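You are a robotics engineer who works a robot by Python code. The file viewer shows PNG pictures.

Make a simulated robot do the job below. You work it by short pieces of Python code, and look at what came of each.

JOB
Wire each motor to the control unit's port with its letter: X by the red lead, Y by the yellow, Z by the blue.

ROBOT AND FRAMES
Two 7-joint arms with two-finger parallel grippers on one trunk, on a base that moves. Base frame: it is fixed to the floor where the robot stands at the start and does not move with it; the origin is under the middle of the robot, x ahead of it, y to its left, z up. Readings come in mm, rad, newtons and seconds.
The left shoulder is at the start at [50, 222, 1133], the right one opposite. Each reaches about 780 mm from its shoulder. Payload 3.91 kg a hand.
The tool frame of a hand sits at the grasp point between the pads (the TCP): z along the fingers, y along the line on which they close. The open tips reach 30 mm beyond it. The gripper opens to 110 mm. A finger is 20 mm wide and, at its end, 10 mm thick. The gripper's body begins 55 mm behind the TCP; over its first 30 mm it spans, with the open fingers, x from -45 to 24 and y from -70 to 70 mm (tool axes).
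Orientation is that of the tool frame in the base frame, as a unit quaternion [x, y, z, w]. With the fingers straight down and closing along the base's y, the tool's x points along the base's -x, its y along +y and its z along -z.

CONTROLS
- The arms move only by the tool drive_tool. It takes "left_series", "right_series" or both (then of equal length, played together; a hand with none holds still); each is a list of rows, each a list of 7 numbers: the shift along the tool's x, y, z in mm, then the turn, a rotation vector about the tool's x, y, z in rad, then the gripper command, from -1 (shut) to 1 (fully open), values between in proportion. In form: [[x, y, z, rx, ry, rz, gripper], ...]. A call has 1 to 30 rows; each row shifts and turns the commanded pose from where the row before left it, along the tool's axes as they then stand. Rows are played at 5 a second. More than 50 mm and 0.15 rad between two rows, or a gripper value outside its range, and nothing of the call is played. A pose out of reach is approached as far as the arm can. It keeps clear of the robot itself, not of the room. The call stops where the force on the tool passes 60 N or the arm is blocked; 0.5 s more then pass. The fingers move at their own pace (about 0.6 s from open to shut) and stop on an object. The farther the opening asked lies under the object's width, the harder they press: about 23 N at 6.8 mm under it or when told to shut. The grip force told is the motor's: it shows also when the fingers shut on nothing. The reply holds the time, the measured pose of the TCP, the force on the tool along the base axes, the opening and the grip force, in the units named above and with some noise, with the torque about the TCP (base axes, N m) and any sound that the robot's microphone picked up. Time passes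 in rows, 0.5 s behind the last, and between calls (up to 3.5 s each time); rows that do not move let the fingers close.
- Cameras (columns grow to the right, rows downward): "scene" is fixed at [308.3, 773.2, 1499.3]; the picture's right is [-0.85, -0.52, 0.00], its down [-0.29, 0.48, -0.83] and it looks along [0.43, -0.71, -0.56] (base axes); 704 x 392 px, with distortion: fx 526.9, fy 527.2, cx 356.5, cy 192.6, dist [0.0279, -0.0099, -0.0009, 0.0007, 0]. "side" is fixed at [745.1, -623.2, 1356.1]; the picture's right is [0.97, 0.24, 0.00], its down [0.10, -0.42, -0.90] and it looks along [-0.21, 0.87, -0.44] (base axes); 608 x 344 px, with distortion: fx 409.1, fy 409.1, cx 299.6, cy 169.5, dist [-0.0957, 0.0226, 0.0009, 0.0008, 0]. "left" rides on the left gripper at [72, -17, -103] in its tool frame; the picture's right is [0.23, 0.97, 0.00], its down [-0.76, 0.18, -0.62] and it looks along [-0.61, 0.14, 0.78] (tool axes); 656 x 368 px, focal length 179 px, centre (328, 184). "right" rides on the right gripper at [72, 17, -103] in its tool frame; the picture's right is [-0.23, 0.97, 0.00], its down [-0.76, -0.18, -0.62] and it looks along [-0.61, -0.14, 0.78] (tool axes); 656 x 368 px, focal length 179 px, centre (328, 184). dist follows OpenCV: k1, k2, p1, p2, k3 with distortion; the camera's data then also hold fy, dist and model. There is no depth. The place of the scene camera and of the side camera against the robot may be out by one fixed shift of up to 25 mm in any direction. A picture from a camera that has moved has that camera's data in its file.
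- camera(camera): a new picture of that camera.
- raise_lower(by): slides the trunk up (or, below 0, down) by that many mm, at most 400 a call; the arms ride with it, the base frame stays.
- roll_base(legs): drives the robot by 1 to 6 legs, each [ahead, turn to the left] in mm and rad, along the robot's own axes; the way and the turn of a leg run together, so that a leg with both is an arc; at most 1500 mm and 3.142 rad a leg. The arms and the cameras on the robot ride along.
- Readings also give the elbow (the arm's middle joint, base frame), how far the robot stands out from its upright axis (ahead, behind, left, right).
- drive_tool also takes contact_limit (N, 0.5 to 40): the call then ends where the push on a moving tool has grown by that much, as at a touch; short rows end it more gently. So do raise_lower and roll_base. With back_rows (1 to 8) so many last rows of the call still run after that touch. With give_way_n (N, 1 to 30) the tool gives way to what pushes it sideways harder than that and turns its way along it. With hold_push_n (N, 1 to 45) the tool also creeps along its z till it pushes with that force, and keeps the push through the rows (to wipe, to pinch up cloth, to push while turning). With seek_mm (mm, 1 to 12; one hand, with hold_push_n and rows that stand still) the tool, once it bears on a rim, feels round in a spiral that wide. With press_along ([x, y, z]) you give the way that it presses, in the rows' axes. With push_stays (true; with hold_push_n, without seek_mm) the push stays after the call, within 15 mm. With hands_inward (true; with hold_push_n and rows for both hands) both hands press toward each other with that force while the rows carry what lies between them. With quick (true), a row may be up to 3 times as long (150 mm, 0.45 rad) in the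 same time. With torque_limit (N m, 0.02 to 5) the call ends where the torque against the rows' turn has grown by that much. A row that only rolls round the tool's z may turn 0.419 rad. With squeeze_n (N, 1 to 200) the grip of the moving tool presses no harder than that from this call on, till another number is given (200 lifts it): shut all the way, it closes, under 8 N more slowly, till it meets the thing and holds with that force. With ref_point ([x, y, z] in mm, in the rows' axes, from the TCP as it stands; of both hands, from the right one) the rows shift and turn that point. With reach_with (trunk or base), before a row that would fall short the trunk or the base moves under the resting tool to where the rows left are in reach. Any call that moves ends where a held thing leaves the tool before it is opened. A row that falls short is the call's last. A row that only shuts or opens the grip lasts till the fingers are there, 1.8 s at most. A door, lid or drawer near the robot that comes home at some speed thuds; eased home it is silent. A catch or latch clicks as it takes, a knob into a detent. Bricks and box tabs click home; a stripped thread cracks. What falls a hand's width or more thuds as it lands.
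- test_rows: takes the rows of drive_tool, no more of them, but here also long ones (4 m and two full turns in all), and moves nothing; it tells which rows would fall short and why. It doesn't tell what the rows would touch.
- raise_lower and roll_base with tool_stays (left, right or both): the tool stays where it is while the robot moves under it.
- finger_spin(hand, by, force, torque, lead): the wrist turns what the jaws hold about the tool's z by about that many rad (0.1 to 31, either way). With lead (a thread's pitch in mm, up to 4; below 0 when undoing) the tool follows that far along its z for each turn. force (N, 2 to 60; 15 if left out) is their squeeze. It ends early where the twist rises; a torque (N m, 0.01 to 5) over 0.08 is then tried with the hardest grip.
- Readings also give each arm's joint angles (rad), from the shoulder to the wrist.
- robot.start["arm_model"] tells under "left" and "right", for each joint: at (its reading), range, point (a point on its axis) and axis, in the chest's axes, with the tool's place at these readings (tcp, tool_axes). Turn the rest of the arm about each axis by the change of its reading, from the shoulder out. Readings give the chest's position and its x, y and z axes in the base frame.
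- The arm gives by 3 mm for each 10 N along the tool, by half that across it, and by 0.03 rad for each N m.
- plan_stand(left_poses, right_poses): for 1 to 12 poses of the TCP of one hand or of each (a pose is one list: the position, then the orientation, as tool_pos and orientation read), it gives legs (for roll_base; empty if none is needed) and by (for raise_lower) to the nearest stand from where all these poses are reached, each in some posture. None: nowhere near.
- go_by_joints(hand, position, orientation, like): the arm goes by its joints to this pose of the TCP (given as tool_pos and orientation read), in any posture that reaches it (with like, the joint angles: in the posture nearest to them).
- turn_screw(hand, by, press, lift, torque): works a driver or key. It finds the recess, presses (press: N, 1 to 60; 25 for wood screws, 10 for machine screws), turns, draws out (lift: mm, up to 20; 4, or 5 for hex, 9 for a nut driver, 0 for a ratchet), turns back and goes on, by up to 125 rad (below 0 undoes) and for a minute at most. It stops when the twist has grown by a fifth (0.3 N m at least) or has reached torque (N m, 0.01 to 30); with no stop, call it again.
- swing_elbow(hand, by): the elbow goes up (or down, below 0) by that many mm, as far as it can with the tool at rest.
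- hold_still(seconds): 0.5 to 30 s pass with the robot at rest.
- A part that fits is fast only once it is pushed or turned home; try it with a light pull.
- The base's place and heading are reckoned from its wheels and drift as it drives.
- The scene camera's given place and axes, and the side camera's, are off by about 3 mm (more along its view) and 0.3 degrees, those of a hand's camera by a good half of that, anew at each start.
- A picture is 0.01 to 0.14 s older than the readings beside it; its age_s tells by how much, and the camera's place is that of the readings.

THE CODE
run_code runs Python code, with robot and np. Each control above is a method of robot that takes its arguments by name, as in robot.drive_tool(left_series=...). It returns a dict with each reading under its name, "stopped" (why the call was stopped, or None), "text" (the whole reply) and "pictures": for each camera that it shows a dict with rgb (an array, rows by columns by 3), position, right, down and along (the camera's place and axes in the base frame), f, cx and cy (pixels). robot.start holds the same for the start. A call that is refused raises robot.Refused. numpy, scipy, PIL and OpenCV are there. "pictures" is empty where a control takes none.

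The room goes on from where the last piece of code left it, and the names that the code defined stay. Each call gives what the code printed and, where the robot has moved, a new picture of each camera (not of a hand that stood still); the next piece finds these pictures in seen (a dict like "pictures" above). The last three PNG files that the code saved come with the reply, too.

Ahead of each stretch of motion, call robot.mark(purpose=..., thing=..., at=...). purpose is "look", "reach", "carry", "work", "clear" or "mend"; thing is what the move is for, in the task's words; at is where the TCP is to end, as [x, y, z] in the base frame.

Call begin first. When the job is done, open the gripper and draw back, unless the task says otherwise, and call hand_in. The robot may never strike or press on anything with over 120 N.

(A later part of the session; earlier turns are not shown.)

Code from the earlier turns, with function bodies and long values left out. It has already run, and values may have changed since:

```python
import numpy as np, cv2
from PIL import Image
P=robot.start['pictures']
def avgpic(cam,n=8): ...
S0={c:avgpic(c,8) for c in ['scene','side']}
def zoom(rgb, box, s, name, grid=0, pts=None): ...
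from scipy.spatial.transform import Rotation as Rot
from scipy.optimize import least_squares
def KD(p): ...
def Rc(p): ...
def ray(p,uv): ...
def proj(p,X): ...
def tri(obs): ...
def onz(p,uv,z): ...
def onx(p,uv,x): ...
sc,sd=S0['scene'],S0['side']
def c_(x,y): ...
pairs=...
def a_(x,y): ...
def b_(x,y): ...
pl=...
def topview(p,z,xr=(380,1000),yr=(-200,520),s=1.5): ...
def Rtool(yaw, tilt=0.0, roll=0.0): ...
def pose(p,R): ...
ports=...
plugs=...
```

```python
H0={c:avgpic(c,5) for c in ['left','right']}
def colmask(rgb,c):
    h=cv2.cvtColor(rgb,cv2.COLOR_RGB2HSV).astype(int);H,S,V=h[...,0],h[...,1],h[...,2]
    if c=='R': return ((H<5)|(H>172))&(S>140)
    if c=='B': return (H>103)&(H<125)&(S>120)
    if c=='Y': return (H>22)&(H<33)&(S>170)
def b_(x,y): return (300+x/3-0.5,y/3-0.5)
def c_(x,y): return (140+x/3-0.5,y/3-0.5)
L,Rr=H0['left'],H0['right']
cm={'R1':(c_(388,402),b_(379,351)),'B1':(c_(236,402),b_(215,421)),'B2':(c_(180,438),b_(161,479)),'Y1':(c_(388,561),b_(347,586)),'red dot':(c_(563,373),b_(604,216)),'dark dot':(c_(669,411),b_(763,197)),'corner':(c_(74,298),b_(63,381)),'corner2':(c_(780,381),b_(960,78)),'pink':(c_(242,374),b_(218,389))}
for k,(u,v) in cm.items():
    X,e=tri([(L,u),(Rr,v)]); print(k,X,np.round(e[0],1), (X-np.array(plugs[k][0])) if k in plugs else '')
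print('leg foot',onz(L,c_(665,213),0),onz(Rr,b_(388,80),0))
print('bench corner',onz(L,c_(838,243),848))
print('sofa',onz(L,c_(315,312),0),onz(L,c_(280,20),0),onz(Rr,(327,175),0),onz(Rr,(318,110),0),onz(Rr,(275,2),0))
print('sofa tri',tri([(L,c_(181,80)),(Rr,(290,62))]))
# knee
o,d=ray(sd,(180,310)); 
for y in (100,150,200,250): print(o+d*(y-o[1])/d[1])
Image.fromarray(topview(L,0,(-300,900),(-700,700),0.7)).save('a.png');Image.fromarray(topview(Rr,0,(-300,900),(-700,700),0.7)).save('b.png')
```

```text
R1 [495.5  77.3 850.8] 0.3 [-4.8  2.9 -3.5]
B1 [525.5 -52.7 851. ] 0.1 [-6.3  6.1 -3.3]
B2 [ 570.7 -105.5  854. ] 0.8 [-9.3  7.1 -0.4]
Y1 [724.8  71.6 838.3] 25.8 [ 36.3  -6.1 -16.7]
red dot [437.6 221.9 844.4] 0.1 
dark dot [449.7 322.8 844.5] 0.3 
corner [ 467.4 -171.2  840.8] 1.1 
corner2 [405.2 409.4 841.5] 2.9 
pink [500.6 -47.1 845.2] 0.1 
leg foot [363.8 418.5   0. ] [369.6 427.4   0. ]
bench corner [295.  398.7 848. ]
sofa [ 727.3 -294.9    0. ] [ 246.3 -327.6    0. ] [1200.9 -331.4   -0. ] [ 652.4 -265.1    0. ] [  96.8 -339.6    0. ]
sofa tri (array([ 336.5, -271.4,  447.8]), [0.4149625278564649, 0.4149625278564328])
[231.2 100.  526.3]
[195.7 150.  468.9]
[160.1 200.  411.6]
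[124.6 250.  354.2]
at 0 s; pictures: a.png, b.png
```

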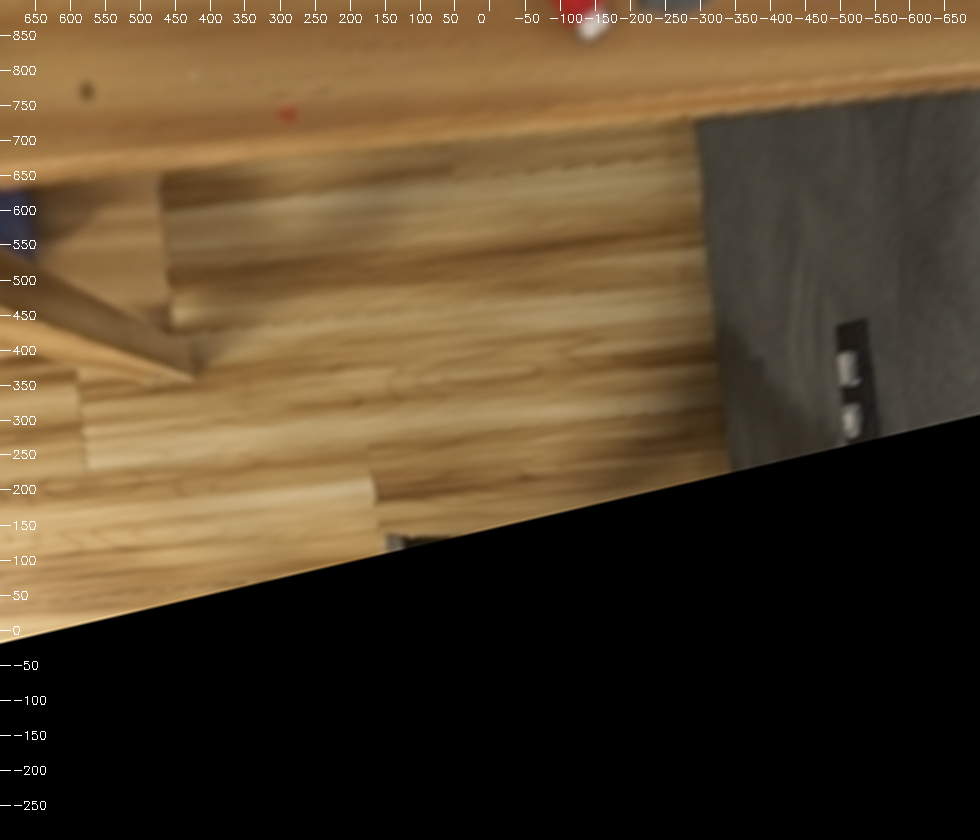

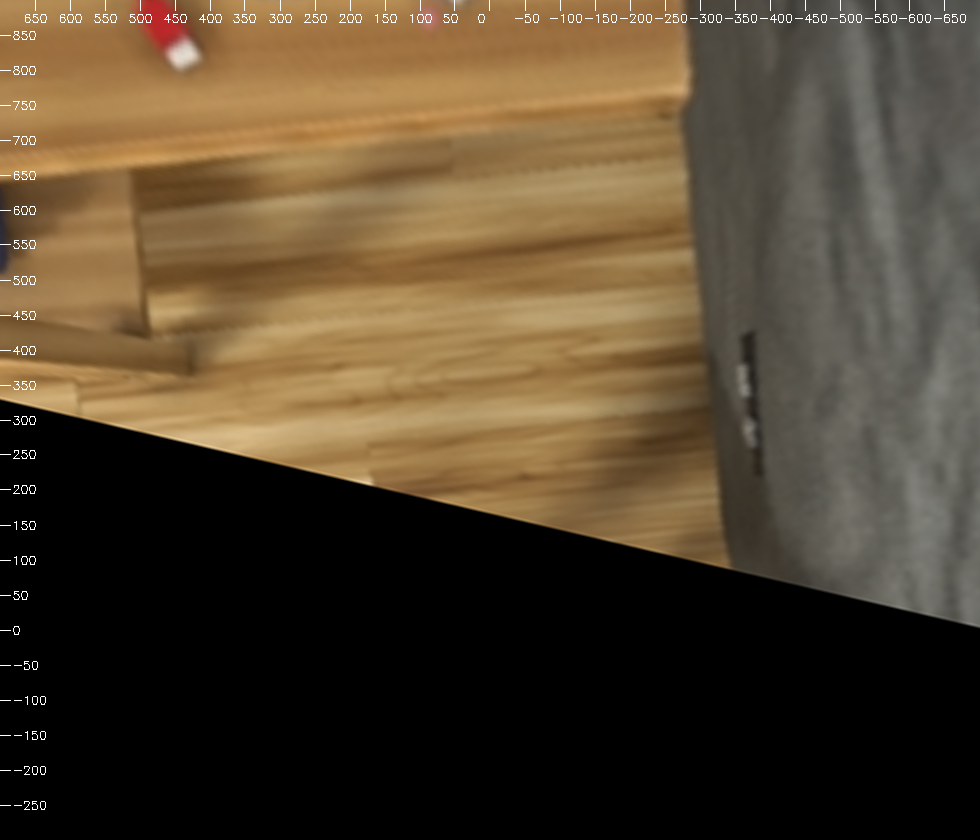

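```python
print('bench leg in side',proj(sd,[[375,425,0],[375,425,200],[375,425,400],[375,425,700]]))
def ony(p,uv,y):
    o,d=ray(p,uv); return o+d*(y-o[1])/d[1]
for nm,uv in (('hip FL',(90,196)),('hip mid',(35,232)),('hip R',(0,254)),('chest led',(58,100)),('chest L',(85,85)),('thigh L',(122,240)),('thigh R',(62,300)),('knee L',(180,310))):
    print(nm,[ony(sd,uv,y) for y in (-150,-75,0,75,150,200)])
zoom(sd['rgb'],(240,0,480,190),4,'a.png',20)
zoom(sc['rgb'],(0,20,280,392),3,'b.png',20)
```

```text
bench leg in side [[271.2 355.7]
 [269.3 319.4]
 [267.2 277.8]
 [263.6 203.5]]
hip FL [array([ 275.6, -150. , 1030.6]), array([201.2, -75. , 979. ]), array([126.8,   0. , 927.4]), array([ 52.4,  75. , 875.9]), array([-22. , 150. , 824.3]), array([-71.6, 200. , 789.9])]
hip mid [array([ 122.7, -150. ,  932.2]), array([ 24.1, -75. , 865.1]), array([-74.6,   0. , 797.9]), array([-173.2,   75. ,  730.7]), array([-271.9,  150. ,  663.5]), array([-337.6,  200. ,  618.7])]
hip R [array([   1.6, -150. ,  856.6]), array([-116.2,  -75. ,  777.4]), array([-234. ,    0. ,  698.2]), array([-351.9,   75. ,  619. ]), array([-469.7,  150. ,  539.9]), array([-548.2,  200. ,  487.1])]
chest led [array([ 259.4, -150. , 1192.5]), array([ 182.4,  -75. , 1166.6]), array([ 105.4,    0. , 1140.7]), array([  28.4,   75. , 1114.8]), array([ -48.5,  150. , 1088.9]), array([ -99.9,  200. , 1071.6])]
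chest L [array([ 315.4, -150. , 1217.6]), array([ 247.3,  -75. , 1195.6]), array([ 179.2,    0. , 1173.7]), array([ 111.1,   75. , 1151.7]), array([  43. ,  150. , 1129.8]), array([  -2.4,  200. , 1115.1])]
thigh L [array([ 319.6, -150. ,  950.8]), array([252.2, -75. , 886.6]), array([184.8,   0. , 822.3]), array([117.3,  75. , 758.1]), array([ 49.9, 150. , 693.9]), array([  4.9, 200. , 651. ])]
thigh R [array([ 130.6, -150. ,  766.3]), array([ 33.3, -75. , 672.8]), array([-64.1,   0. , 579.3]), array([-161.5,   75. ,  485.8]), array([-258.9,  150. ,  392.3]), array([-323.8,  200. ,  330. ])]
knee L [array([ 408.9, -150. ,  813.2]), array([355.6, -75. , 727.1]), array([302.3,   0. , 641.1]), array([249.,  75., 555.]), array([195.7, 150. , 468.9]), array([160.1, 200. , 411.6])]
at 0 s; pictures: a.png, b.png
```

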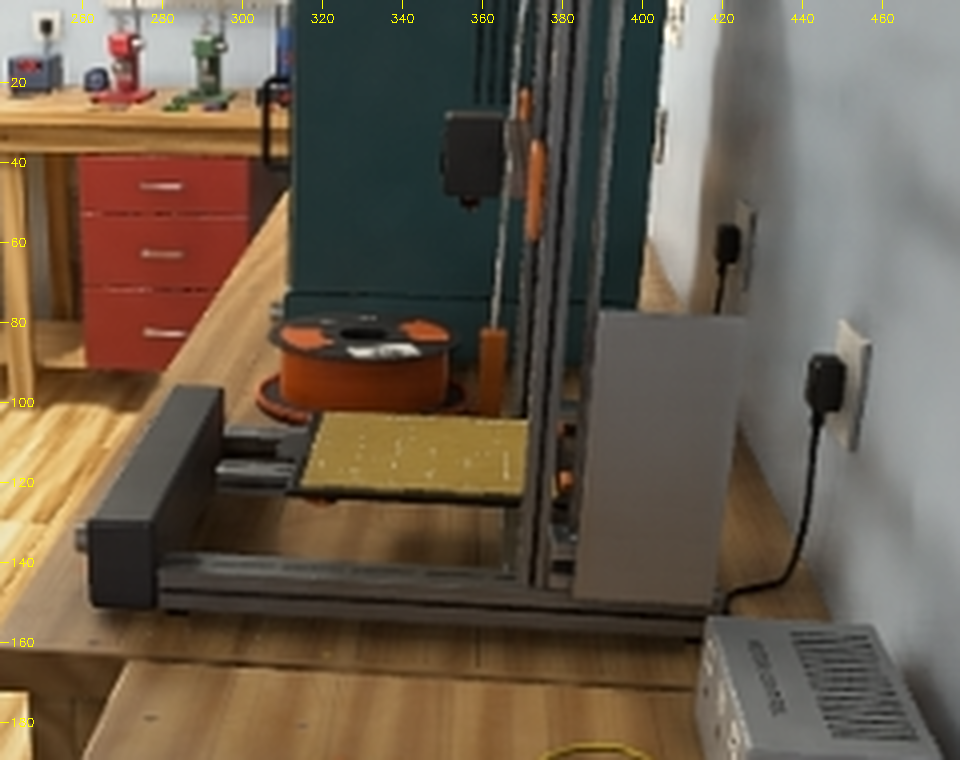

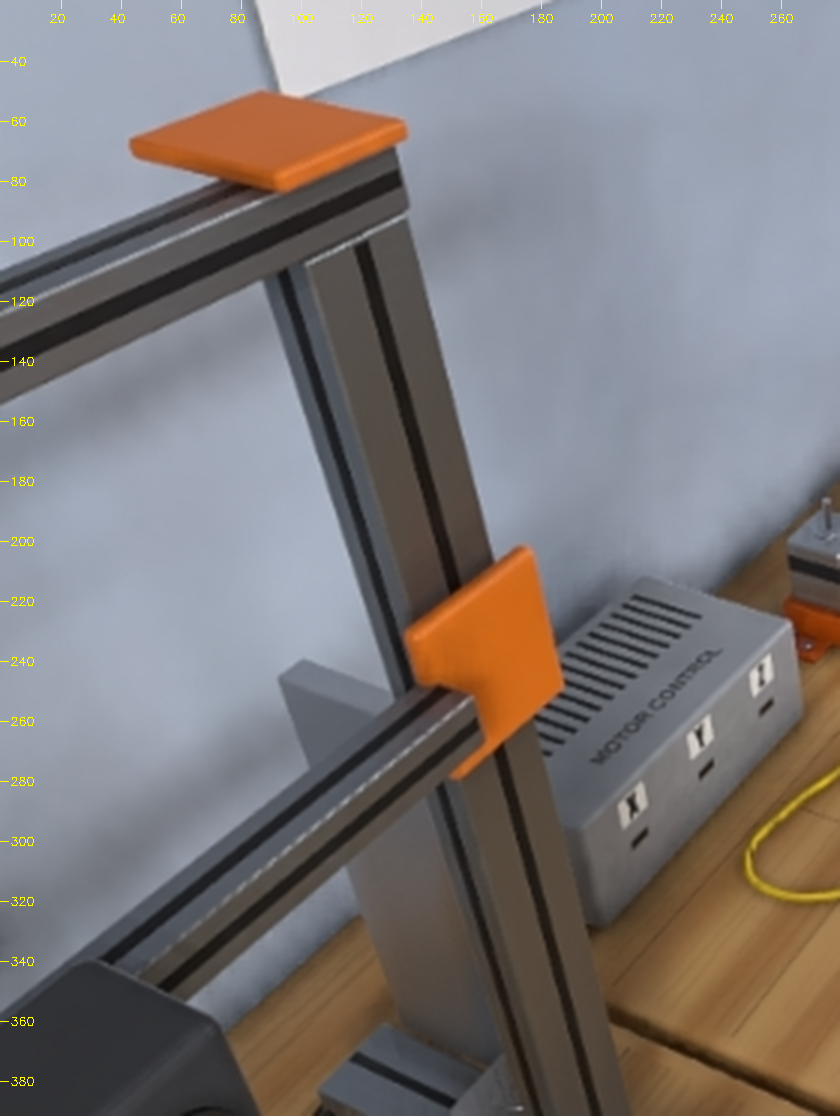

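```python
print('printer foot',onz(sd,(283,153),848),onz(sd,(412,160),848),onz(sd,(262,151),852))
print('psu top',tri([(sc,(100.5,239.5)),(sd,(425,79))]))
print('orange',tri([(sc,(174,202)),(sd,(374,35))]),tri([(sc,(187,248)),(sd,(373,59))]))
print('upright', ony(sd,(374,146),500), ony(sc,(136,90),500), ony(sc,(136,63),490))
AM=robot.start['arm_model']
def fk(hand,q,full=False):
    m=AM[hand]; R=np.eye(3); t=np.zeros(3); pts=[]; axs=[]
    for i in range(7):
        a=np.array(m['axis'][i]); a=a/np.linalg.norm(a); p=np.array(m['point'][i])
        pts.append(R@p+t); axs.append(R@a)
        Ri=Rot.from_rotvec(a*(q[i]-m['at'][i])).as_matrix()
        t=t+R@(p-Ri@p); R=R@Ri
    T=np.array(m['tool_axes']).T
    if full: return R@np.array(m['tcp'])+t,R@T,np.array(pts),np.array(axs)
    return R@np.array(m['tcp'])+t,R@T
def ik(hand,p,R,q0,w=0.02,it=60):
    lo,hi=np.array(AM[hand]['range']).T; q=np.array(q0,float)
    for k in range(it):
        pp,RR,pts,axs=fk(hand,q,True)
        e=np.r_[(p-pp)/200,Rot.from_matrix(R@RR.T).as_rotvec()]
        J=np.r_[np.cross(axs,pp-pts).T/200,axs.T]
        free=np.ones(7,bool)
        for _ in range(3):
            Jf=J*free; dq=Jf.T@np.linalg.solve(Jf@Jf.T+w**2*np.eye(6),e)
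            bad=((q<=lo+1e-6)&(dq<0))|((q>=hi-1e-6)&(dq>0))
            if not bad.any(): break
            free&=~bad
        dq*=min(1,0.3/max(1e-9,np.abs(dq).max())); q=np.clip(q+dq,lo,hi)
        if np.linalg.norm(e)<1e-3: break
    pp,RR,pts,axs=fk(hand,q,True)
    return q,np.linalg.norm(p-pp),np.linalg.norm(Rot.from_matrix(R@RR.T).as_rotvec()),pts
for h in ('left','right'):
    m=AM[h]; p=np.array(m['point']); print(np.linalg.norm(p[3]-p[1]),np.linalg.norm(p[5]-p[3]))
    q=np.array(m['at']); q[3]=0.035; pts=fk(h,q,True)[2]; print(np.linalg.norm(pts[5]-pts[1]))
    for e in (0.2,0.4,0.6,0.8):
        q[3]=e; pts=fk(h,q,True)[2]; print(e,np.linalg.norm(pts[5]-pts[1]))
```

```text
printer foot [421.3 494.5 848. ] [811.8 536.1 848. ] [356.  485.4 852. ]
psu top (array([ 819.3,  515.5, 1100.4]), [1.7241702177001743, 1.7241702177006315])
orange (array([ 672.8,  512.2, 1208.6]), [0.5811694541835795, 0.58116945418346]) (array([ 675.3,  507.6, 1146.4]), [0.10866916094811613, 0.10866916094798569])
upright [696.9 500.  896.6] [ 704.7  500.  1310.6] [ 709.5  490.  1331.2]
298.2758957743652 288.74488740062566
586.2695415007033
0.2 586.7222668882215
0.4 581.923412977206
0.6 571.3117641248577
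0.8 554.9934394013966
298.2510352035681 288.7534761695519
586.2493226993361
0.2 586.7085019915763
0.4 581.9175824119877
0.6 571.3139149633687
0.8 555.0035382593662
at 0 s; pictures: none, as the robot has not moved
```

```python
SH=np.array([-6,5,-3.])
def Rz(a): return Rot.from_euler('z',a,degrees=True).as_matrix()
def uvec(yaw): return np.array([np.cos(np.radians(yaw)),np.sin(np.radians(yaw)),0])
def keyposes(tilt):
    K={}
    for k,(p,yaw) in plugs.items():
        R=Rtool(yaw,tilt); K[k]=(np.array(p)+SH-R[:,2]*29,R)
    for k,p in ports.items():
        R=Rtool(6,tilt); K[k]=(np.array(p)+SH-R[:,2]*29-uvec(6)*14,R)
    return K
lo,hi=np.array(AM['right']['range']).T
def ik_opt(hand,p,R,q0):
    lo,hi=np.array(AM[hand]['range']).T; mid=(lo+hi)/2; hw=(hi-lo)/2
    def f(q):
        pp,RR=fk(hand,q); return np.r_[(pp-p)/2,Rot.from_matrix(RR@R.T).as_rotvec()*100,((q-mid)/hw)**5*0.5,(q-q0)*0.02]
    r=least_squares(f,np.clip(q0,lo+1e-3,hi-1e-3),bounds=(lo,hi),max_nfev=60); q=r.x
    pp,RR,pts,_=fk(hand,q,True); return q,np.linalg.norm(pp-p),np.minimum(q-lo,hi-q),pts
np.set_printoptions(precision=2)
def evalstand(x,y,h,dz,tilt,verbose=True):
    K=keyposes(tilt); C=np.array([x,y,1133+dz]); Rb=Rz(h); out=[]
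    for k,(p,R) in K.items():
        q0=np.array(AM['right']['at']); q0[6]=0.3 if k in plugs else -2.0
        q,e,m,pts=ik_opt('right',Rb.T@(p-C),Rb.T@R,q0)
        if verbose: print(k,q,'err %.1f'%e,'margin %.2f j%d'%(m.min(),m.argmin()+1),'elbow',(Rb@pts[3]+C).round(),'d %.0f'%np.linalg.norm(pts[5]-pts[1]))
for st in ((300,120,15,60,20),(260,150,25,60,20),(260,130,20,50,25)):
    print(st); evalstand(*st)
```

```text
(300, 120, 15, 60, 20)
R1 [ 1.3   0.48 -1.88  2.26 -1.69  1.42  1.49] err 0.0 margin 0.25 j4 elbow [ 689. -130. 1114.] d 287
R2 [ 1.3   0.75 -1.87  2.29 -1.71  1.46  1.24] err 0.0 margin 0.22 j4 elbow [ 668. -207. 1127.] d 277
B1 [ 1.22  1.05 -1.86  2.45 -1.85  1.53  1.02] err 0.0 margin 0.06 j4 elbow [ 617. -283. 1131.] d 236
B2 [ 1.23  1.24 -1.81  2.37 -1.88  1.57  0.57] err 0.0 margin 0.14 j4 elbow [ 580. -320. 1150.] d 257
Y1 [ 1.51  0.42 -1.96  1.78 -1.62  1.52  0.26] err 0.0 margin 0.49 j6 elbow [ 702. -110. 1170.] d 399
Y2 [ 1.51  0.44 -1.94  1.58 -1.65  1.53 -0.04] err 0.0 margin 0.48 j6 elbow [ 701. -115. 1169.] d 441
cX [ 1.36 -0.35 -1.65  0.68 -2.03  1.3  -1.86] err 0.0 margin 0.05 j2 elbow [ 631.  105. 1134.] d 566
cY [ 1.42 -0.09 -1.73  1.08 -1.99  1.3  -1.72] err 0.0 margin 0.31 j2 elbow [ 675.   38. 1146.] d 523
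cZ [ 1.46  0.11 -1.78  1.33 -1.98  1.28 -1.65] err 0.0 margin 0.51 j2 elbow [ 695.  -19. 1157.] d 485
m1 [ 1.46  0.54 -1.77  1.7  -2.06  1.26 -1.7 ] err 0.0 margin 0.74 j6 elbow [ 695. -144. 1159.] d 417
m2 [ 1.4   0.87 -1.71  1.85 -2.1   1.22 -1.88] err 0.0 margin 0.66 j4 elbow [ 658. -236. 1155.] d 385
m3 [ 1.33  1.16 -1.63  1.87 -2.05  1.12 -2.15] err 0.0 margin 0.64 j4 elbow [ 602. -303. 1159.] d 380
(260, 150, 25, 60, 20)
R1 [ 1.23  0.86 -1.82  2.37 -1.75  1.45  1.4 ] err 0.0 margin 0.14 j4 elbow [ 666. -140. 1117.] d 257
R2 [ 1.19  1.13 -1.76  2.37 -1.76  1.48  1.1 ] err 0.0 margin 0.15 j4 elbow [ 629. -212. 1136.] d 259
B1 [ 0.91  1.44 -1.57  2.47 -1.89  1.49  0.81] err 0.0 margin 0.04 j4 elbow [ 565. -276. 1157.] d 230
B2 [ 0.36  1.59 -0.97  2.36 -1.88  1.46  0.38] err 0.0 margin 0.16 j4 elbow [ 538. -294. 1186.] d 261
Y1 [ 1.48  0.77 -1.93  1.89 -1.7   1.54  0.21] err 0.0 margin 0.47 j6 elbow [ 685. -111. 1166.] d 376
Y2 [ 1.48  0.78 -1.9   1.67 -1.71  1.54 -0.09] err 0.0 margin 0.47 j6 elbow [ 685. -112. 1167.] d 422
cX [ 1.44  0.05 -1.75  1.03 -1.94  1.28 -1.72] err 0.0 margin 0.45 j2 elbow [ 665.   99. 1151.] d 529
cY [ 1.47  0.26 -1.77  1.3  -1.97  1.27 -1.66] err 0.0 margin 0.67 j2 elbow [ 687.   39. 1158.] d 490
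cZ [ 1.47  0.46 -1.77  1.5  -2.01  1.27 -1.65] err 0.0 margin 0.73 j6 elbow [ 695.  -18. 1160.] d 455
m1 [ 1.41  0.87 -1.71  1.78 -2.08  1.25 -1.78] err 0.0 margin 0.73 j4 elbow [ 674. -140. 1157.] d 400
m2 [ 1.31  1.19 -1.61  1.87 -2.08  1.17 -2.  ] err 0.0 margin 0.64 j4 elbow [ 626. -220. 1158.] d 380
m3 [ 1.17  1.44 -1.48  1.83 -1.98  1.03 -2.29] err 0.0 margin 0.69 j4 elbow [ 572. -272. 1171.] d 389
(260, 130, 20, 50, 25)
R1 [ 1.34  0.65 -1.85  2.2  -1.55  1.44  1.32] err 0.0 margin 0.31 j4 elbow [ 666. -134. 1121.] d 300
R2 [ 1.35  0.89 -1.86  2.21 -1.57  1.49  1.08] err 0.0 margin 0.30 j4 elbow [ 643. -200. 1134.] d 298
B1 [ 1.28  1.17 -1.84  2.36 -1.7   1.56  0.87] err 0.0 margin 0.16 j4 elbow [ 593. -269. 1140.] d 261
B2 [ 1.3   1.31 -1.82  2.27 -1.77  1.62  0.46] err 0.0 margin 0.24 j4 elbow [ 564. -297. 1153.] d 284
Y1 [ 1.56  0.5  -2.    1.7  -1.56  1.57  0.17] err 0.0 margin 0.44 j6 elbow [ 680.  -88. 1171.] d 417
Y2 [ 1.55  0.5  -1.98  1.48 -1.61  1.58 -0.12] err 0.0 margin 0.43 j6 elbow [ 680.  -88. 1168.] d 459
cX [ 1.42 -0.16 -1.72  0.84 -2.04  1.27 -1.77] err 0.0 margin 0.24 j2 elbow [ 629.  100. 1136.] d 551
cY [ 1.47  0.07 -1.79  1.17 -2.02  1.26 -1.66] err 0.0 margin 0.47 j2 elbow [ 662.   38. 1149.] d 510
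cZ [ 1.49  0.27 -1.81  1.4  -2.06  1.25 -1.62] err 0.0 margin 0.67 j2 elbow [ 677.  -19. 1156.] d 473
m1 [ 1.46  0.69 -1.77  1.73 -2.14  1.23 -1.7 ] err 0.0 margin 0.72 j5 elbow [ 668. -144. 1153.] d 410
m2 [ 1.39  1.02 -1.68  1.85 -2.17  1.17 -1.9 ] err 0.0 margin 0.66 j4 elbow [ 626. -231. 1149.] d 383
m3 [ 1.29  1.29 -1.59  1.85 -2.09  1.04 -2.18] err 0.0 margin 0.66 j4 elbow [ 570. -292. 1155.] d 385
at 0 s; pictures: none, as the robot has not moved
```

```python
def drive(legs,x=0,y=0,h=0,n=10):
    out=[(x,y,h)]
    for a,t in legs:
        for i in range(n):
            x+=a/n*np.cos(h+t/n/2); y+=a/n*np.sin(h+t/n/2); h+=t/n; out.append((x,y,h))
    return np.array(out)
ST=(262,122,22)
def f(v): 
    e=drive([[250*v[0],v[0]],[v[1],v[2]]])[-1]; return [e[0]-ST[0],e[1]-ST[1],(e[2]-np.radians(ST[2]))*100]
v=least_squares(f,[0.7,100,-0.3]).x; legs=[[250*v[0],v[0]],[v[1],v[2]]]; print(legs)
tr=drive(legs)
for nm,pt in (('rearR',(-293,-200)),('kneeL',(195,195)),('hipR',(70,-170)),('hipL',(70,170))):
    W=np.array([[x+pt[0]*np.cos(h)-pt[1]*np.sin(h),y+pt[0]*np.sin(h)+pt[1]*np.cos(h)] for x,y,h in tr]); print(nm,W[::3].round().tolist(),W[-1].round())
im=sc['rgb'].copy()
for dz in (60,):
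    C=np.array([ST[0],ST[1],1133+dz]); Rb=Rz(ST[2]); tcp,_,pts,_=fk('left',AM['left']['at'],True)
    ch=[Rb@p+C for p in (pts[1],pts[3],pts[5],tcp)]; print(np.round(ch))
    ov=im.copy()
    for a,b in zip(ch[:-1],ch[1:]):
        for s in np.linspace(0,1,15):
            X=a+(b-a)*s; d=(X-sc['position'])@sc['along']; uv=proj(sc,X)[0]
            if d>50 and np.abs(uv).max()<3000: cv2.circle(ov,(int(uv[0]),int(uv[1])),int(527*50/d),(255,0,255),-1)
    im=(0.6*im+0.4*ov).astype(np.uint8)
Image.fromarray(im).save('a.png')
Image.fromarray(topview(Rr,500,(-400,900),(-900,300),0.7)).save('b.png')
evalstand(262,122,22,60,24)
```

```text
[[np.float64(180.2769358356386), np.float64(0.7211077433425543)], [np.float64(114.38734044456704), np.float64(-0.33713530790380447)]]
rearR [[-293.0, -200.0], [-190.0, -252.0], [-77.0, -281.0], [39.0, -286.0], [72.0, -260.0], [67.0, -228.0], [65.0, -195.0]] [  65. -173.]
kneeL [[195.0, 195.0], [202.0, 238.0], [200.0, 282.0], [189.0, 324.0], [219.0, 350.0], [275.0, 365.0], [331.0, 373.0]] [370. 376.]
hipR [[70.0, -170.0], [159.0, -145.0], [240.0, -102.0], [310.0, -42.0], [342.0, -16.0], [360.0, -12.0], [378.0, -10.0]] [391.  -9.]
hipL [[70.0, 170.0], [86.0, 187.0], [97.0, 207.0], [104.0, 229.0], [135.0, 254.0], [181.0, 278.0], [230.0, 296.0]] [263. 306.]
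[[ 225.  347. 1193.]
 [ 310.  605. 1316.]
 [ 508.  442. 1449.]
 [ 508.  442. 1259.]]
R1 [ 1.29  0.66 -1.84  2.21 -1.6   1.43  1.36] err 0.0 margin 0.30 j4 elbow [ 673. -133. 1120.] d 298
R2 [ 1.3   0.91 -1.83  2.23 -1.62  1.48  1.12] err 0.0 margin 0.29 j4 elbow [ 651. -201. 1134.] d 294
B1 [ 1.2   1.19 -1.8   2.37 -1.76  1.54  0.91] err 0.0 margin 0.14 j4 elbow [ 602. -271. 1142.] d 256
B2 [ 1.2   1.34 -1.77  2.29 -1.81  1.59  0.49] err 0.0 margin 0.22 j4 elbow [ 572. -300. 1158.] d 279
Y1 [ 1.52  0.54 -1.98  1.72 -1.6   1.56  0.2 ] err 0.0 margin 0.45 j6 elbow [ 688.  -92. 1172.] d 412
Y2 [ 1.51  0.54 -1.96  1.51 -1.64  1.57 -0.09] err 0.0 margin 0.44 j6 elbow [ 688.  -94. 1170.] d 454
cX [ 1.4  -0.15 -1.72  0.82 -2.03  1.26 -1.77] err 0.0 margin 0.25 j2 elbow [ 634.  101. 1141.] d 553
cY [ 1.45  0.09 -1.79  1.16 -2.02  1.26 -1.65] err 0.0 margin 0.49 j2 elbow [ 668.   39. 1154.] d 511
cZ [ 1.47  0.29 -1.81  1.4  -2.06  1.25 -1.61] err 0.0 margin 0.69 j2 elbow [ 684.  -18. 1160.] d 474
m1 [ 1.44  0.71 -1.77  1.73 -2.15  1.23 -1.68] err 0.0 margin 0.71 j5 elbow [ 677. -143. 1158.] d 410
m2 [ 1.36  1.04 -1.68  1.86 -2.18  1.17 -1.88] err 0.0 margin 0.65 j4 elbow [ 636. -232. 1155.] d 382
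m3 [ 1.24  1.32 -1.57  1.86 -2.11  1.04 -2.15] err 0.0 margin 0.65 j4 elbow [ 580. -295. 1163.] d 382
at 0 s; pictures: a.png, b.png
```

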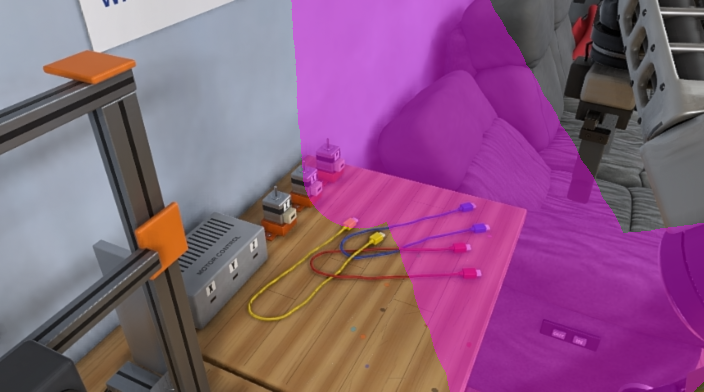

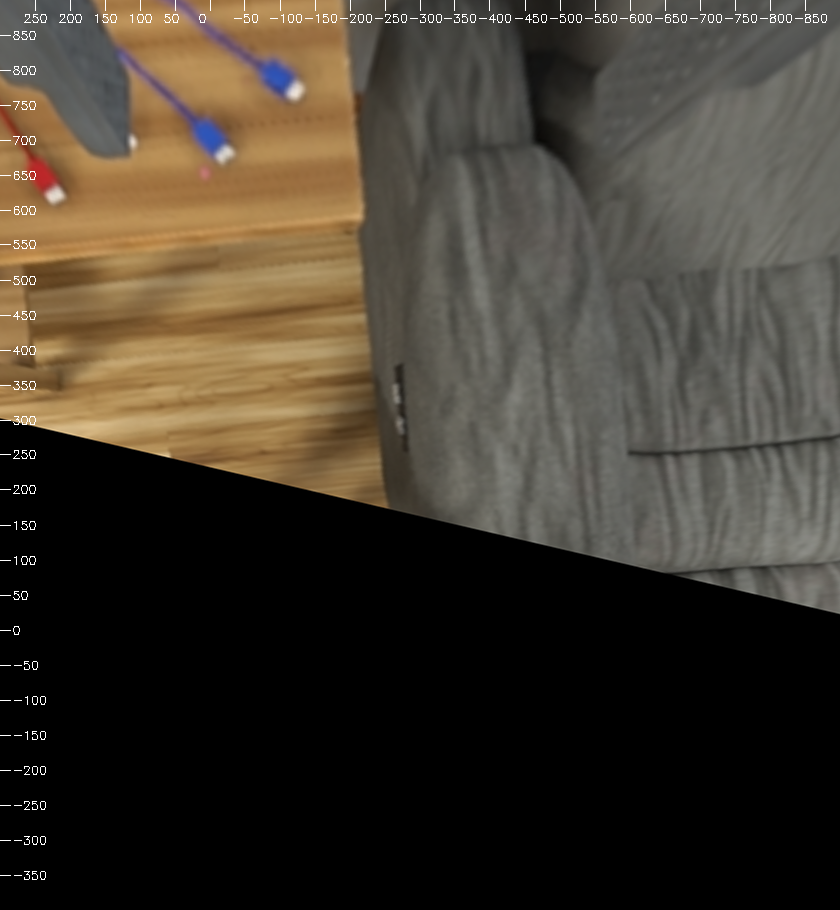

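```python
robot.mark(purpose="reach",thing="yellow lead (stand at the table)",at=[666,143,1237])
r=robot.raise_lower(by=60); print(r['stopped'])
r=robot.roll_base(legs=[[180.3,0.721],[114.4,-0.337]]); print(r['text'])
```

```text
None
clock: 5.0
left_tool_pos: [507.7, 439.9, 1260.0]
left_orientation: [-0.188, 0.982, 0.001, 0.0]
left_wrist_force: [-0.1, -1.3, 0.6]
left_torque: [0.0, 0.0, 0.02]
left_gripper_width: 110.3
left_grip_force: 0.0
left_joint angles: [2.168, 0.834, -1.424, 1.81, -0.993, 2.012, -2.004]
left_elbow: [306.6, 604.2, 1315.9]
right_tool_pos: [661.4, 140.7, 1234.9]
right_orientation: [-0.189, 0.982, 0.0, 0.0]
right_wrist_force: [0.2, -0.4, 0.2]
right_torque: [-0.01, 0.01, 0.0]
right_gripper_width: 109.9
right_grip_force: 0.1
right_joint angles: [2.051, 0.609, -1.396, 1.71, -1.089, 1.936, -1.913]
right_elbow: [653.6, -125.4, 1313.3]
trunk travel left (down, up): [-435.0, 47.0]
robot x, y, heading: [256.2, 123.9, 0.378]
stands out: [426.0, 293.0, 494.0, 441.0]
chest position: [260.6, 121.7, 1193.4]
chest axes: [[0.9287, 0.3709, -0.0003], [-0.3709, 0.9287, 0.0003], [0.0004, -0.0002, 1.0]]
at 5 s; pictures: scene, right, left, side
```

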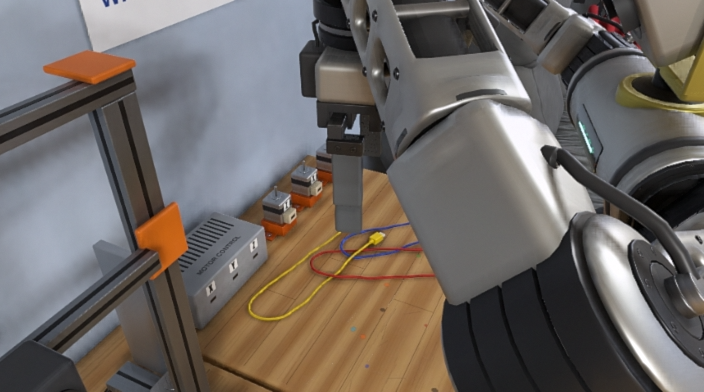

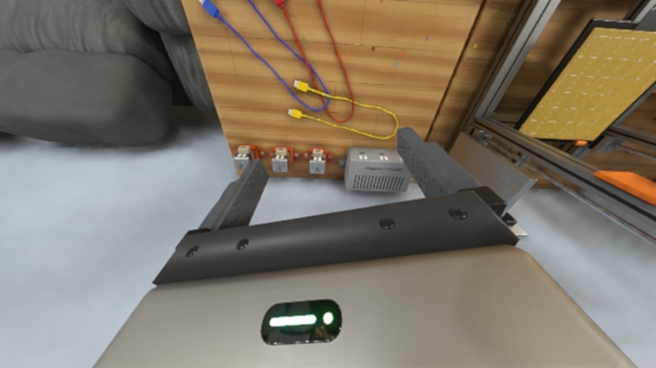

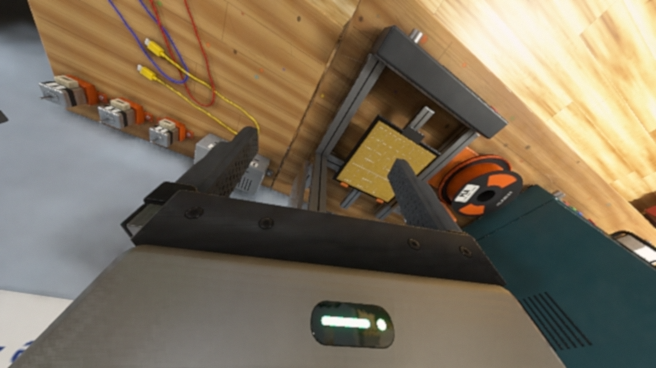

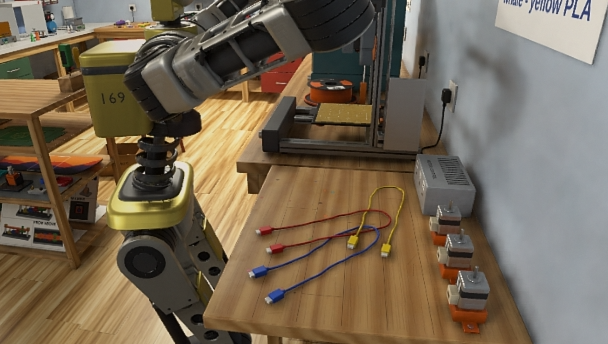

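```python
ST1=r
H1={c:avgpic(c,5) for c in ['left','right']}
for c in H1: print(c,H1[c]['position'])
def show(p,box,s,name,pts=None):
    zoom(p['rgb'],box,s,name,10,None if pts is None else proj(p,pts))
yp=[[688.5,77.7,856.2],[757.2,65.3,855.8],[877.2,138.1,943.1],[887.7,33,943.4],[899.1,-72.1,944.7],[835.7,227.7,923.3],[580,-112.6,854.4]]+list(ports.values())
yp=np.array(yp)+SH
show(H1['right'],(190,0,420,200),5,'a.png',yp)
show(H1['left'],(30,20,280,200),5,'b.png',yp)
```

```text
left [ 446.   396.2 1363.4]
right [ 588.   128.6 1338.8]
at 5 s; pictures: a.png, b.png
```

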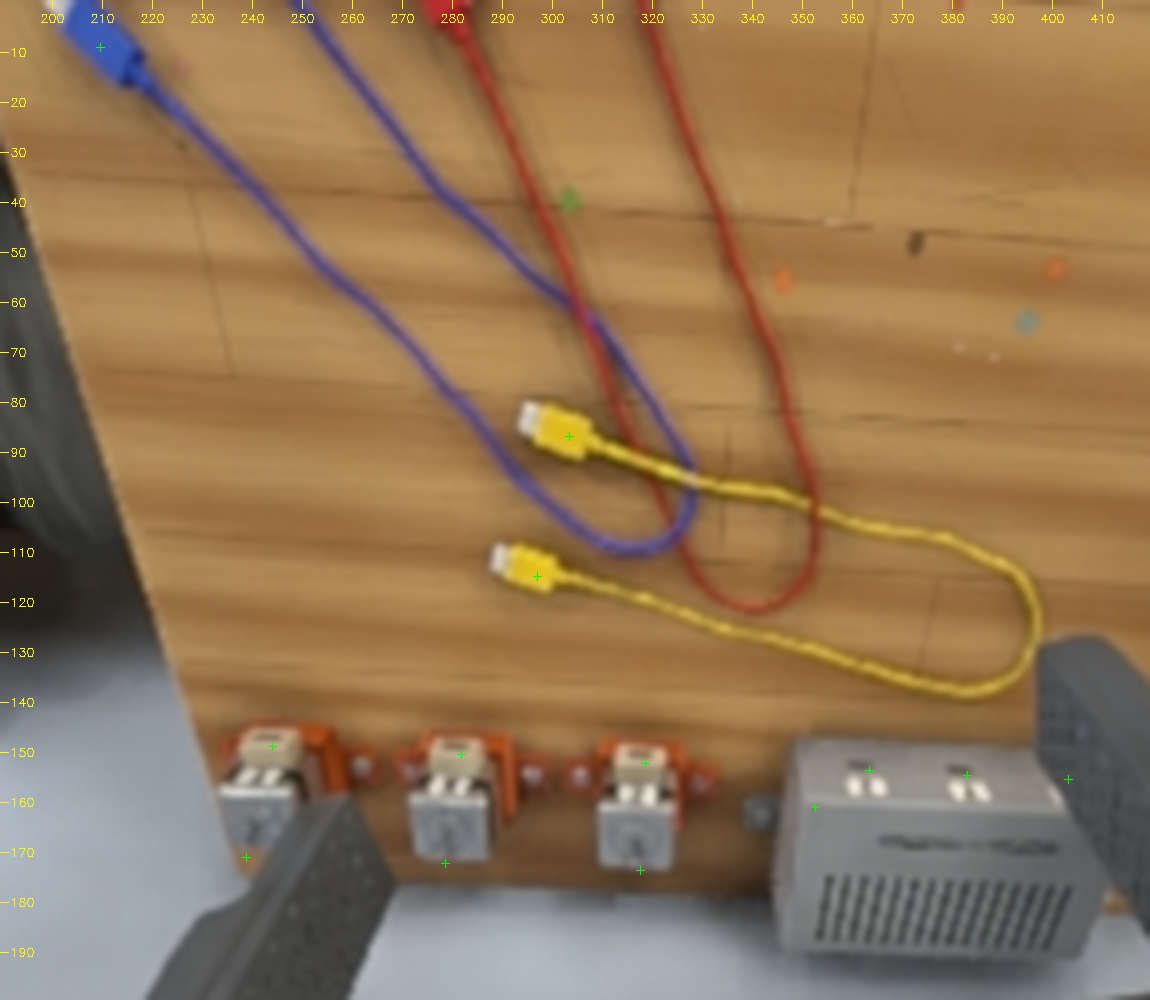

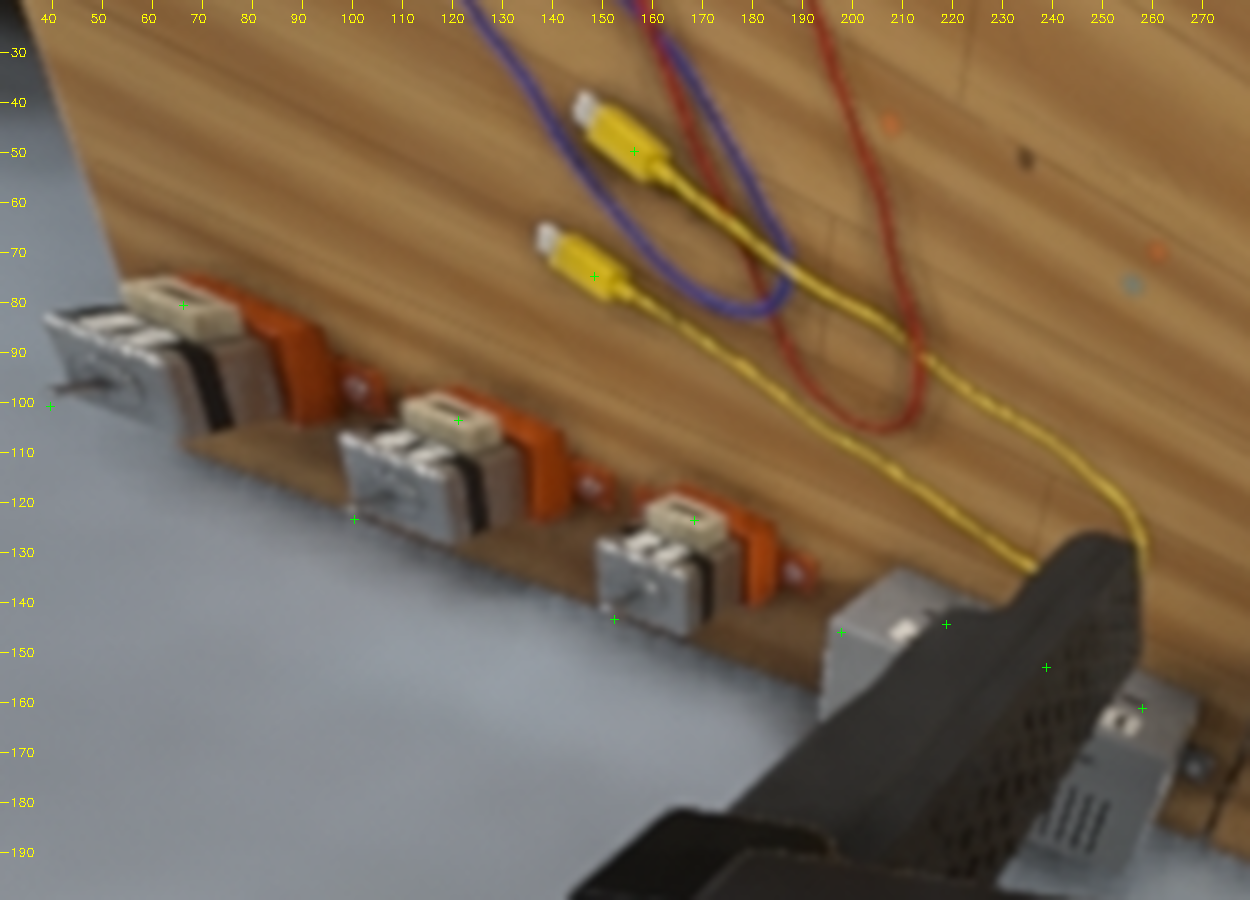

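```python
def a_(x,y): return (190+x/5-0.5,y/5-0.5)
def b_(x,y): return (30+x/5-0.5,20+y/5-0.5)
L,Rr=H1['left'],H1['right']
cm={'Y1':(a_(563,430),b_(627,143),[688.5,77.7,856.2]),'Y2':(a_(532,568),b_(591,266),[757.2,65.3,855.8]),'m1':(a_(641,754),b_(689,509),ports['m1']),'m2':(a_(457,745),b_(452,407),ports['m2']),'m3':(a_(268,738),b_(183,294),ports['m3']),
'dark':(a_(915,243),b_(1025,158),None),'orange':(a_(1055,269),b_(1158,251),None),'teal':(a_(1027,322),b_(1133,285),None),'orange2':(a_(783,282),b_(891,124),None)}
for k,(u,v,ref) in cm.items():
    X,e=tri([(Rr,u),(L,v)]); print(k,X,np.round(e[0],1), '' if ref is None else X-np.array(ref))

from scipy.interpolate import PchipInterpolator, CubicSpline
LAST=ST1
def cur(r=None):
    r=r or LAST; return np.array(r['right_tool_pos']),Rot.from_quat(r['right_orientation']).as_matrix()
def ytr(R):
    M=R@np.diag([-1.,1,-1]); y,ro,t=Rot.from_matrix(M).as_euler('ZXY',degrees=True); return np.array([y,-t,ro])
def gcmd(w): return float(np.clip(w/55-1,-1,1))
def plan(wps,g0,g1=None,ref=(0,0,0),vmax=42,wmax=0.13,gspan=(0.1,0.8),start=None,ramp=2.5):
    """wps: list of (pos of ref point, yaw, tilt[, roll]); smooth path, returns rows"""
    p0,R0=start or cur(); ref=np.array(ref,float); a0=ytr(R0)
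    W=[np.r_[p0+R0@ref,a0]]+[np.r_[w[0],w[1],w[2],w[3] if len(w)>3 else 0.] for w in wps]
    W=np.array(W); W[0,3]+=360*np.round((W[1,3]-W[0,3])/360)
    seg=np.maximum(np.linalg.norm(np.diff(W[:,:3],axis=0),axis=1)/vmax,np.radians(np.linalg.norm(np.diff(W[:,3:],axis=0),axis=1))/wmax)
    t=np.r_[0,np.cumsum(np.maximum(seg,1e-3))]; F=PchipInterpolator(t,W)
    def PR(s):
        v=F(s); R=Rtool(*v[3:]); return v[:3]-R@ref,R
    ss=np.linspace(0,t[-1],300); PP=[PR(s) for s in ss]
    c=np.r_[0,np.cumsum([max(np.linalg.norm(b[0]-a[0])/vmax,np.linalg.norm(Rot.from_matrix(a[1].T@b[1]).as_rotvec())/wmax,1e-9) for a,b in zip(PP[:-1],PP[1:])])]
    n=1
    while True:
        k=np.arange(n)+0.5; sp=np.minimum(1,np.minimum(k+0.3,n-k+0.3)/ramp)
        if sp.sum()>=c[-1]: break
        n+=1
    cs=np.cumsum(sp)/sp.sum()*c[-1]; rows=[]; pp,RR=p0,R0
    if g1 is None: g1=g0
    for i,ci in enumerate(cs):
        p,R=PR(np.interp(ci,c,ss)); fr=np.clip(((i+1)/n-gspan[0])/(gspan[1]-gspan[0]),0,1)
        rows.append([float(x) for x in np.r_[RR.T@(p-pp),Rot.from_matrix(RR.T@R).as_rotvec(),g0+(g1-g0)*fr]]); pp,RR=p,R
    return rows
def brief(r):
    p,R=cur(r); print('t',r['clock'],'stopped',r['stopped'],'| tcp',p,'ytr',ytr(R),'F',r['right_wrist_force'],'T',r['right_torque'],'w',r['right_gripper_width'],'gf',r['right_grip_force'])
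    print('  q',r['right_joint angles'],'elbow',r['right_elbow'],'chest',r['chest position'])
    known=('clock','left_','right_','trunk travel','robot x','stands out','chest ')
    for l in r['text'].split('\n'):
        if not l.startswith(known): print('  >',l)
def go(rows,**kw):
    global LAST
    r=robot.drive_tool(right_series=rows,**kw); LAST=r; brief(r); return r
def test(rows): print(len(rows),'rows:',robot.test_rows(right_series=rows)['text'])
TILT=22.
TIP=np.array([0,0,30.])
Y2=np.array([747.5,66,851])
rows=plan([(Y2+[-12,25,190],-72,17),(Y2+[0,10,55],-96.5,TILT)],1,gcmd(36),ref=TIP)
test(rows)
```

```text
Y1 [680.28  79.73 853.51] 0.4 [-8.22  2.03 -2.69]
Y2 [748.36  66.85 850.06] 0.1 [-8.84  1.55 -5.74]
m1 [832.62 136.06 880.54] 0.0 [-11.18   1.66  -3.46]
m2 [842.13  32.5  880.94] 0.1 [-11.87   2.5   -3.06]
m3 [856.5  -74.34 876.52] 0.2 [-8.4   1.16 -7.48]
dark [585.14 227.31 845.12] 0.0 
orange [584.79 292.   844.84] 0.1 
teal [605.57 287.16 844.95] 0.2 
orange2 [607.6  172.98 844.63] 0.1 
19 rows: every row is in reach
at 5 s; pictures: scene, side
```

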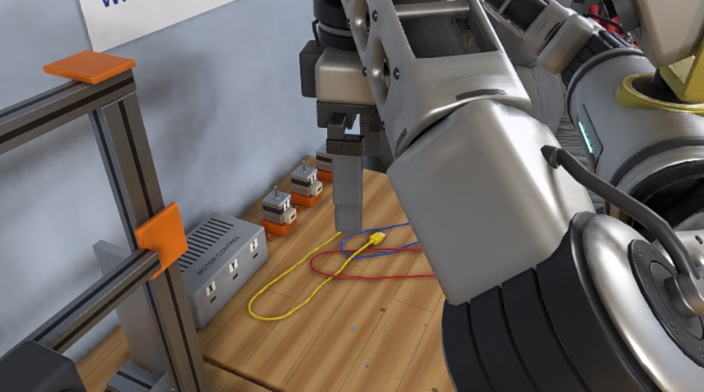

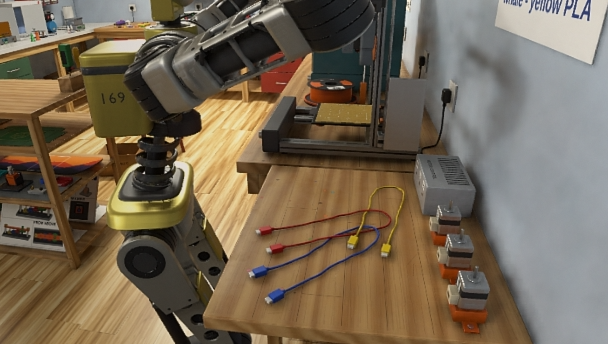

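```python
SH=np.array([-9.5,1.8,-3.5])
Y2=np.array([748,66.8,851])
robot.mark(purpose="reach",thing="yellow lead's plug",at=[749,79,878])
rows=plan([(Y2+[-12,30,180],-72,17),(Y2-uvec(-96.5)*14+[0,0,45],-96.5,TILT)],1,gcmd(38),ref=TIP)
r=go(rows)
A1=avgpic('right',5)
zoom(A1['rgb'],(228,40,428,220),5,'a.png',10)
```

```text
t 9.3 stopped None | tcp [750.4  91.7 924.7] ytr [-96.58  22.04   0.13] F [0.6, -0.2, 0.4] T [0.03, 0.01, 0.01] w 37.8 gf 0.0
  q [1.765, 0.487, -2.168, 1.557, -1.41, 1.459, -0.096] elbow [680.3, -83.5, 1236.4] chest [260.5, 122.1, 1193.8]
  > right joints allow a turn about the tool's z of: [3.142, -2.793]
at 9 s; pictures: scene, right, side, a.png
```

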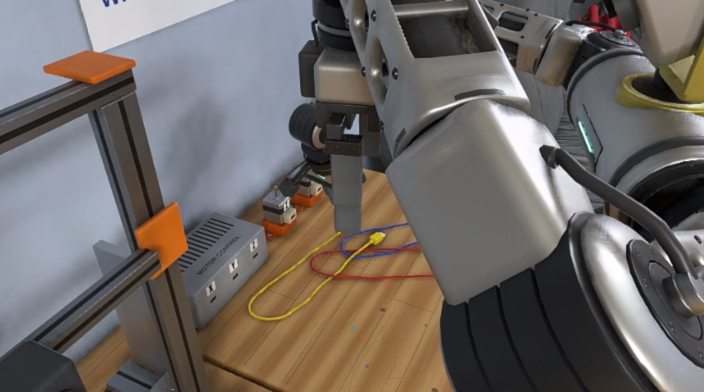

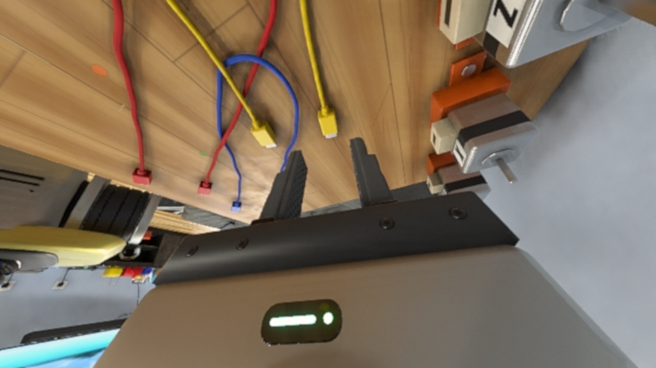

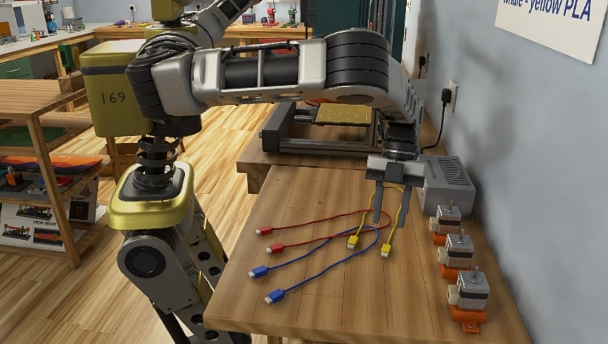

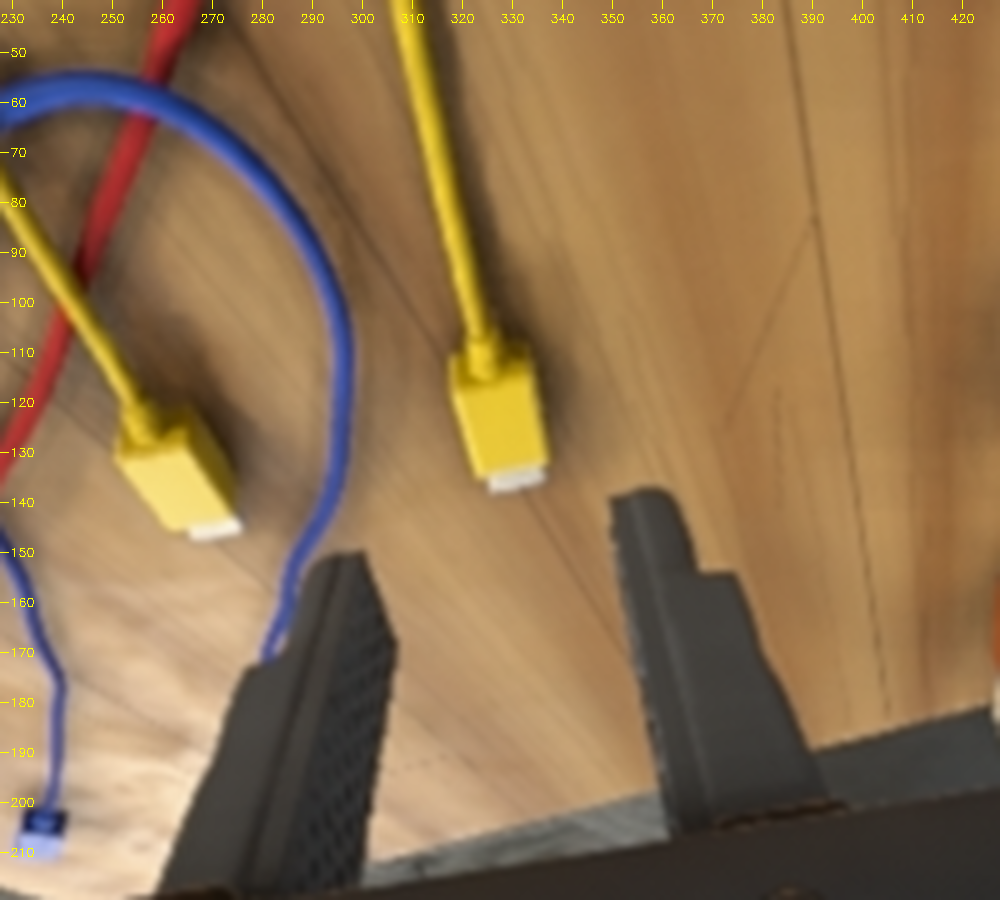

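```python
print(A1['position'])
im=np.ascontiguousarray(A1['rgb'][0:200,410:610][::-1,::-1]); Image.fromarray(cv2.resize(im,None,fx=5,fy=5,interpolation=cv2.INTER_LANCZOS4)).save('a.png')
zoom(seen['scene']['rgb'],(240,90,380,250),6,'b.png',10)
zoom(A1['rgb'],(240,95,350,155),10,'c.png',5)
```

```text
[779.5 193.5 993.6]
at 9 s; pictures: a.png, b.png, c.png
```

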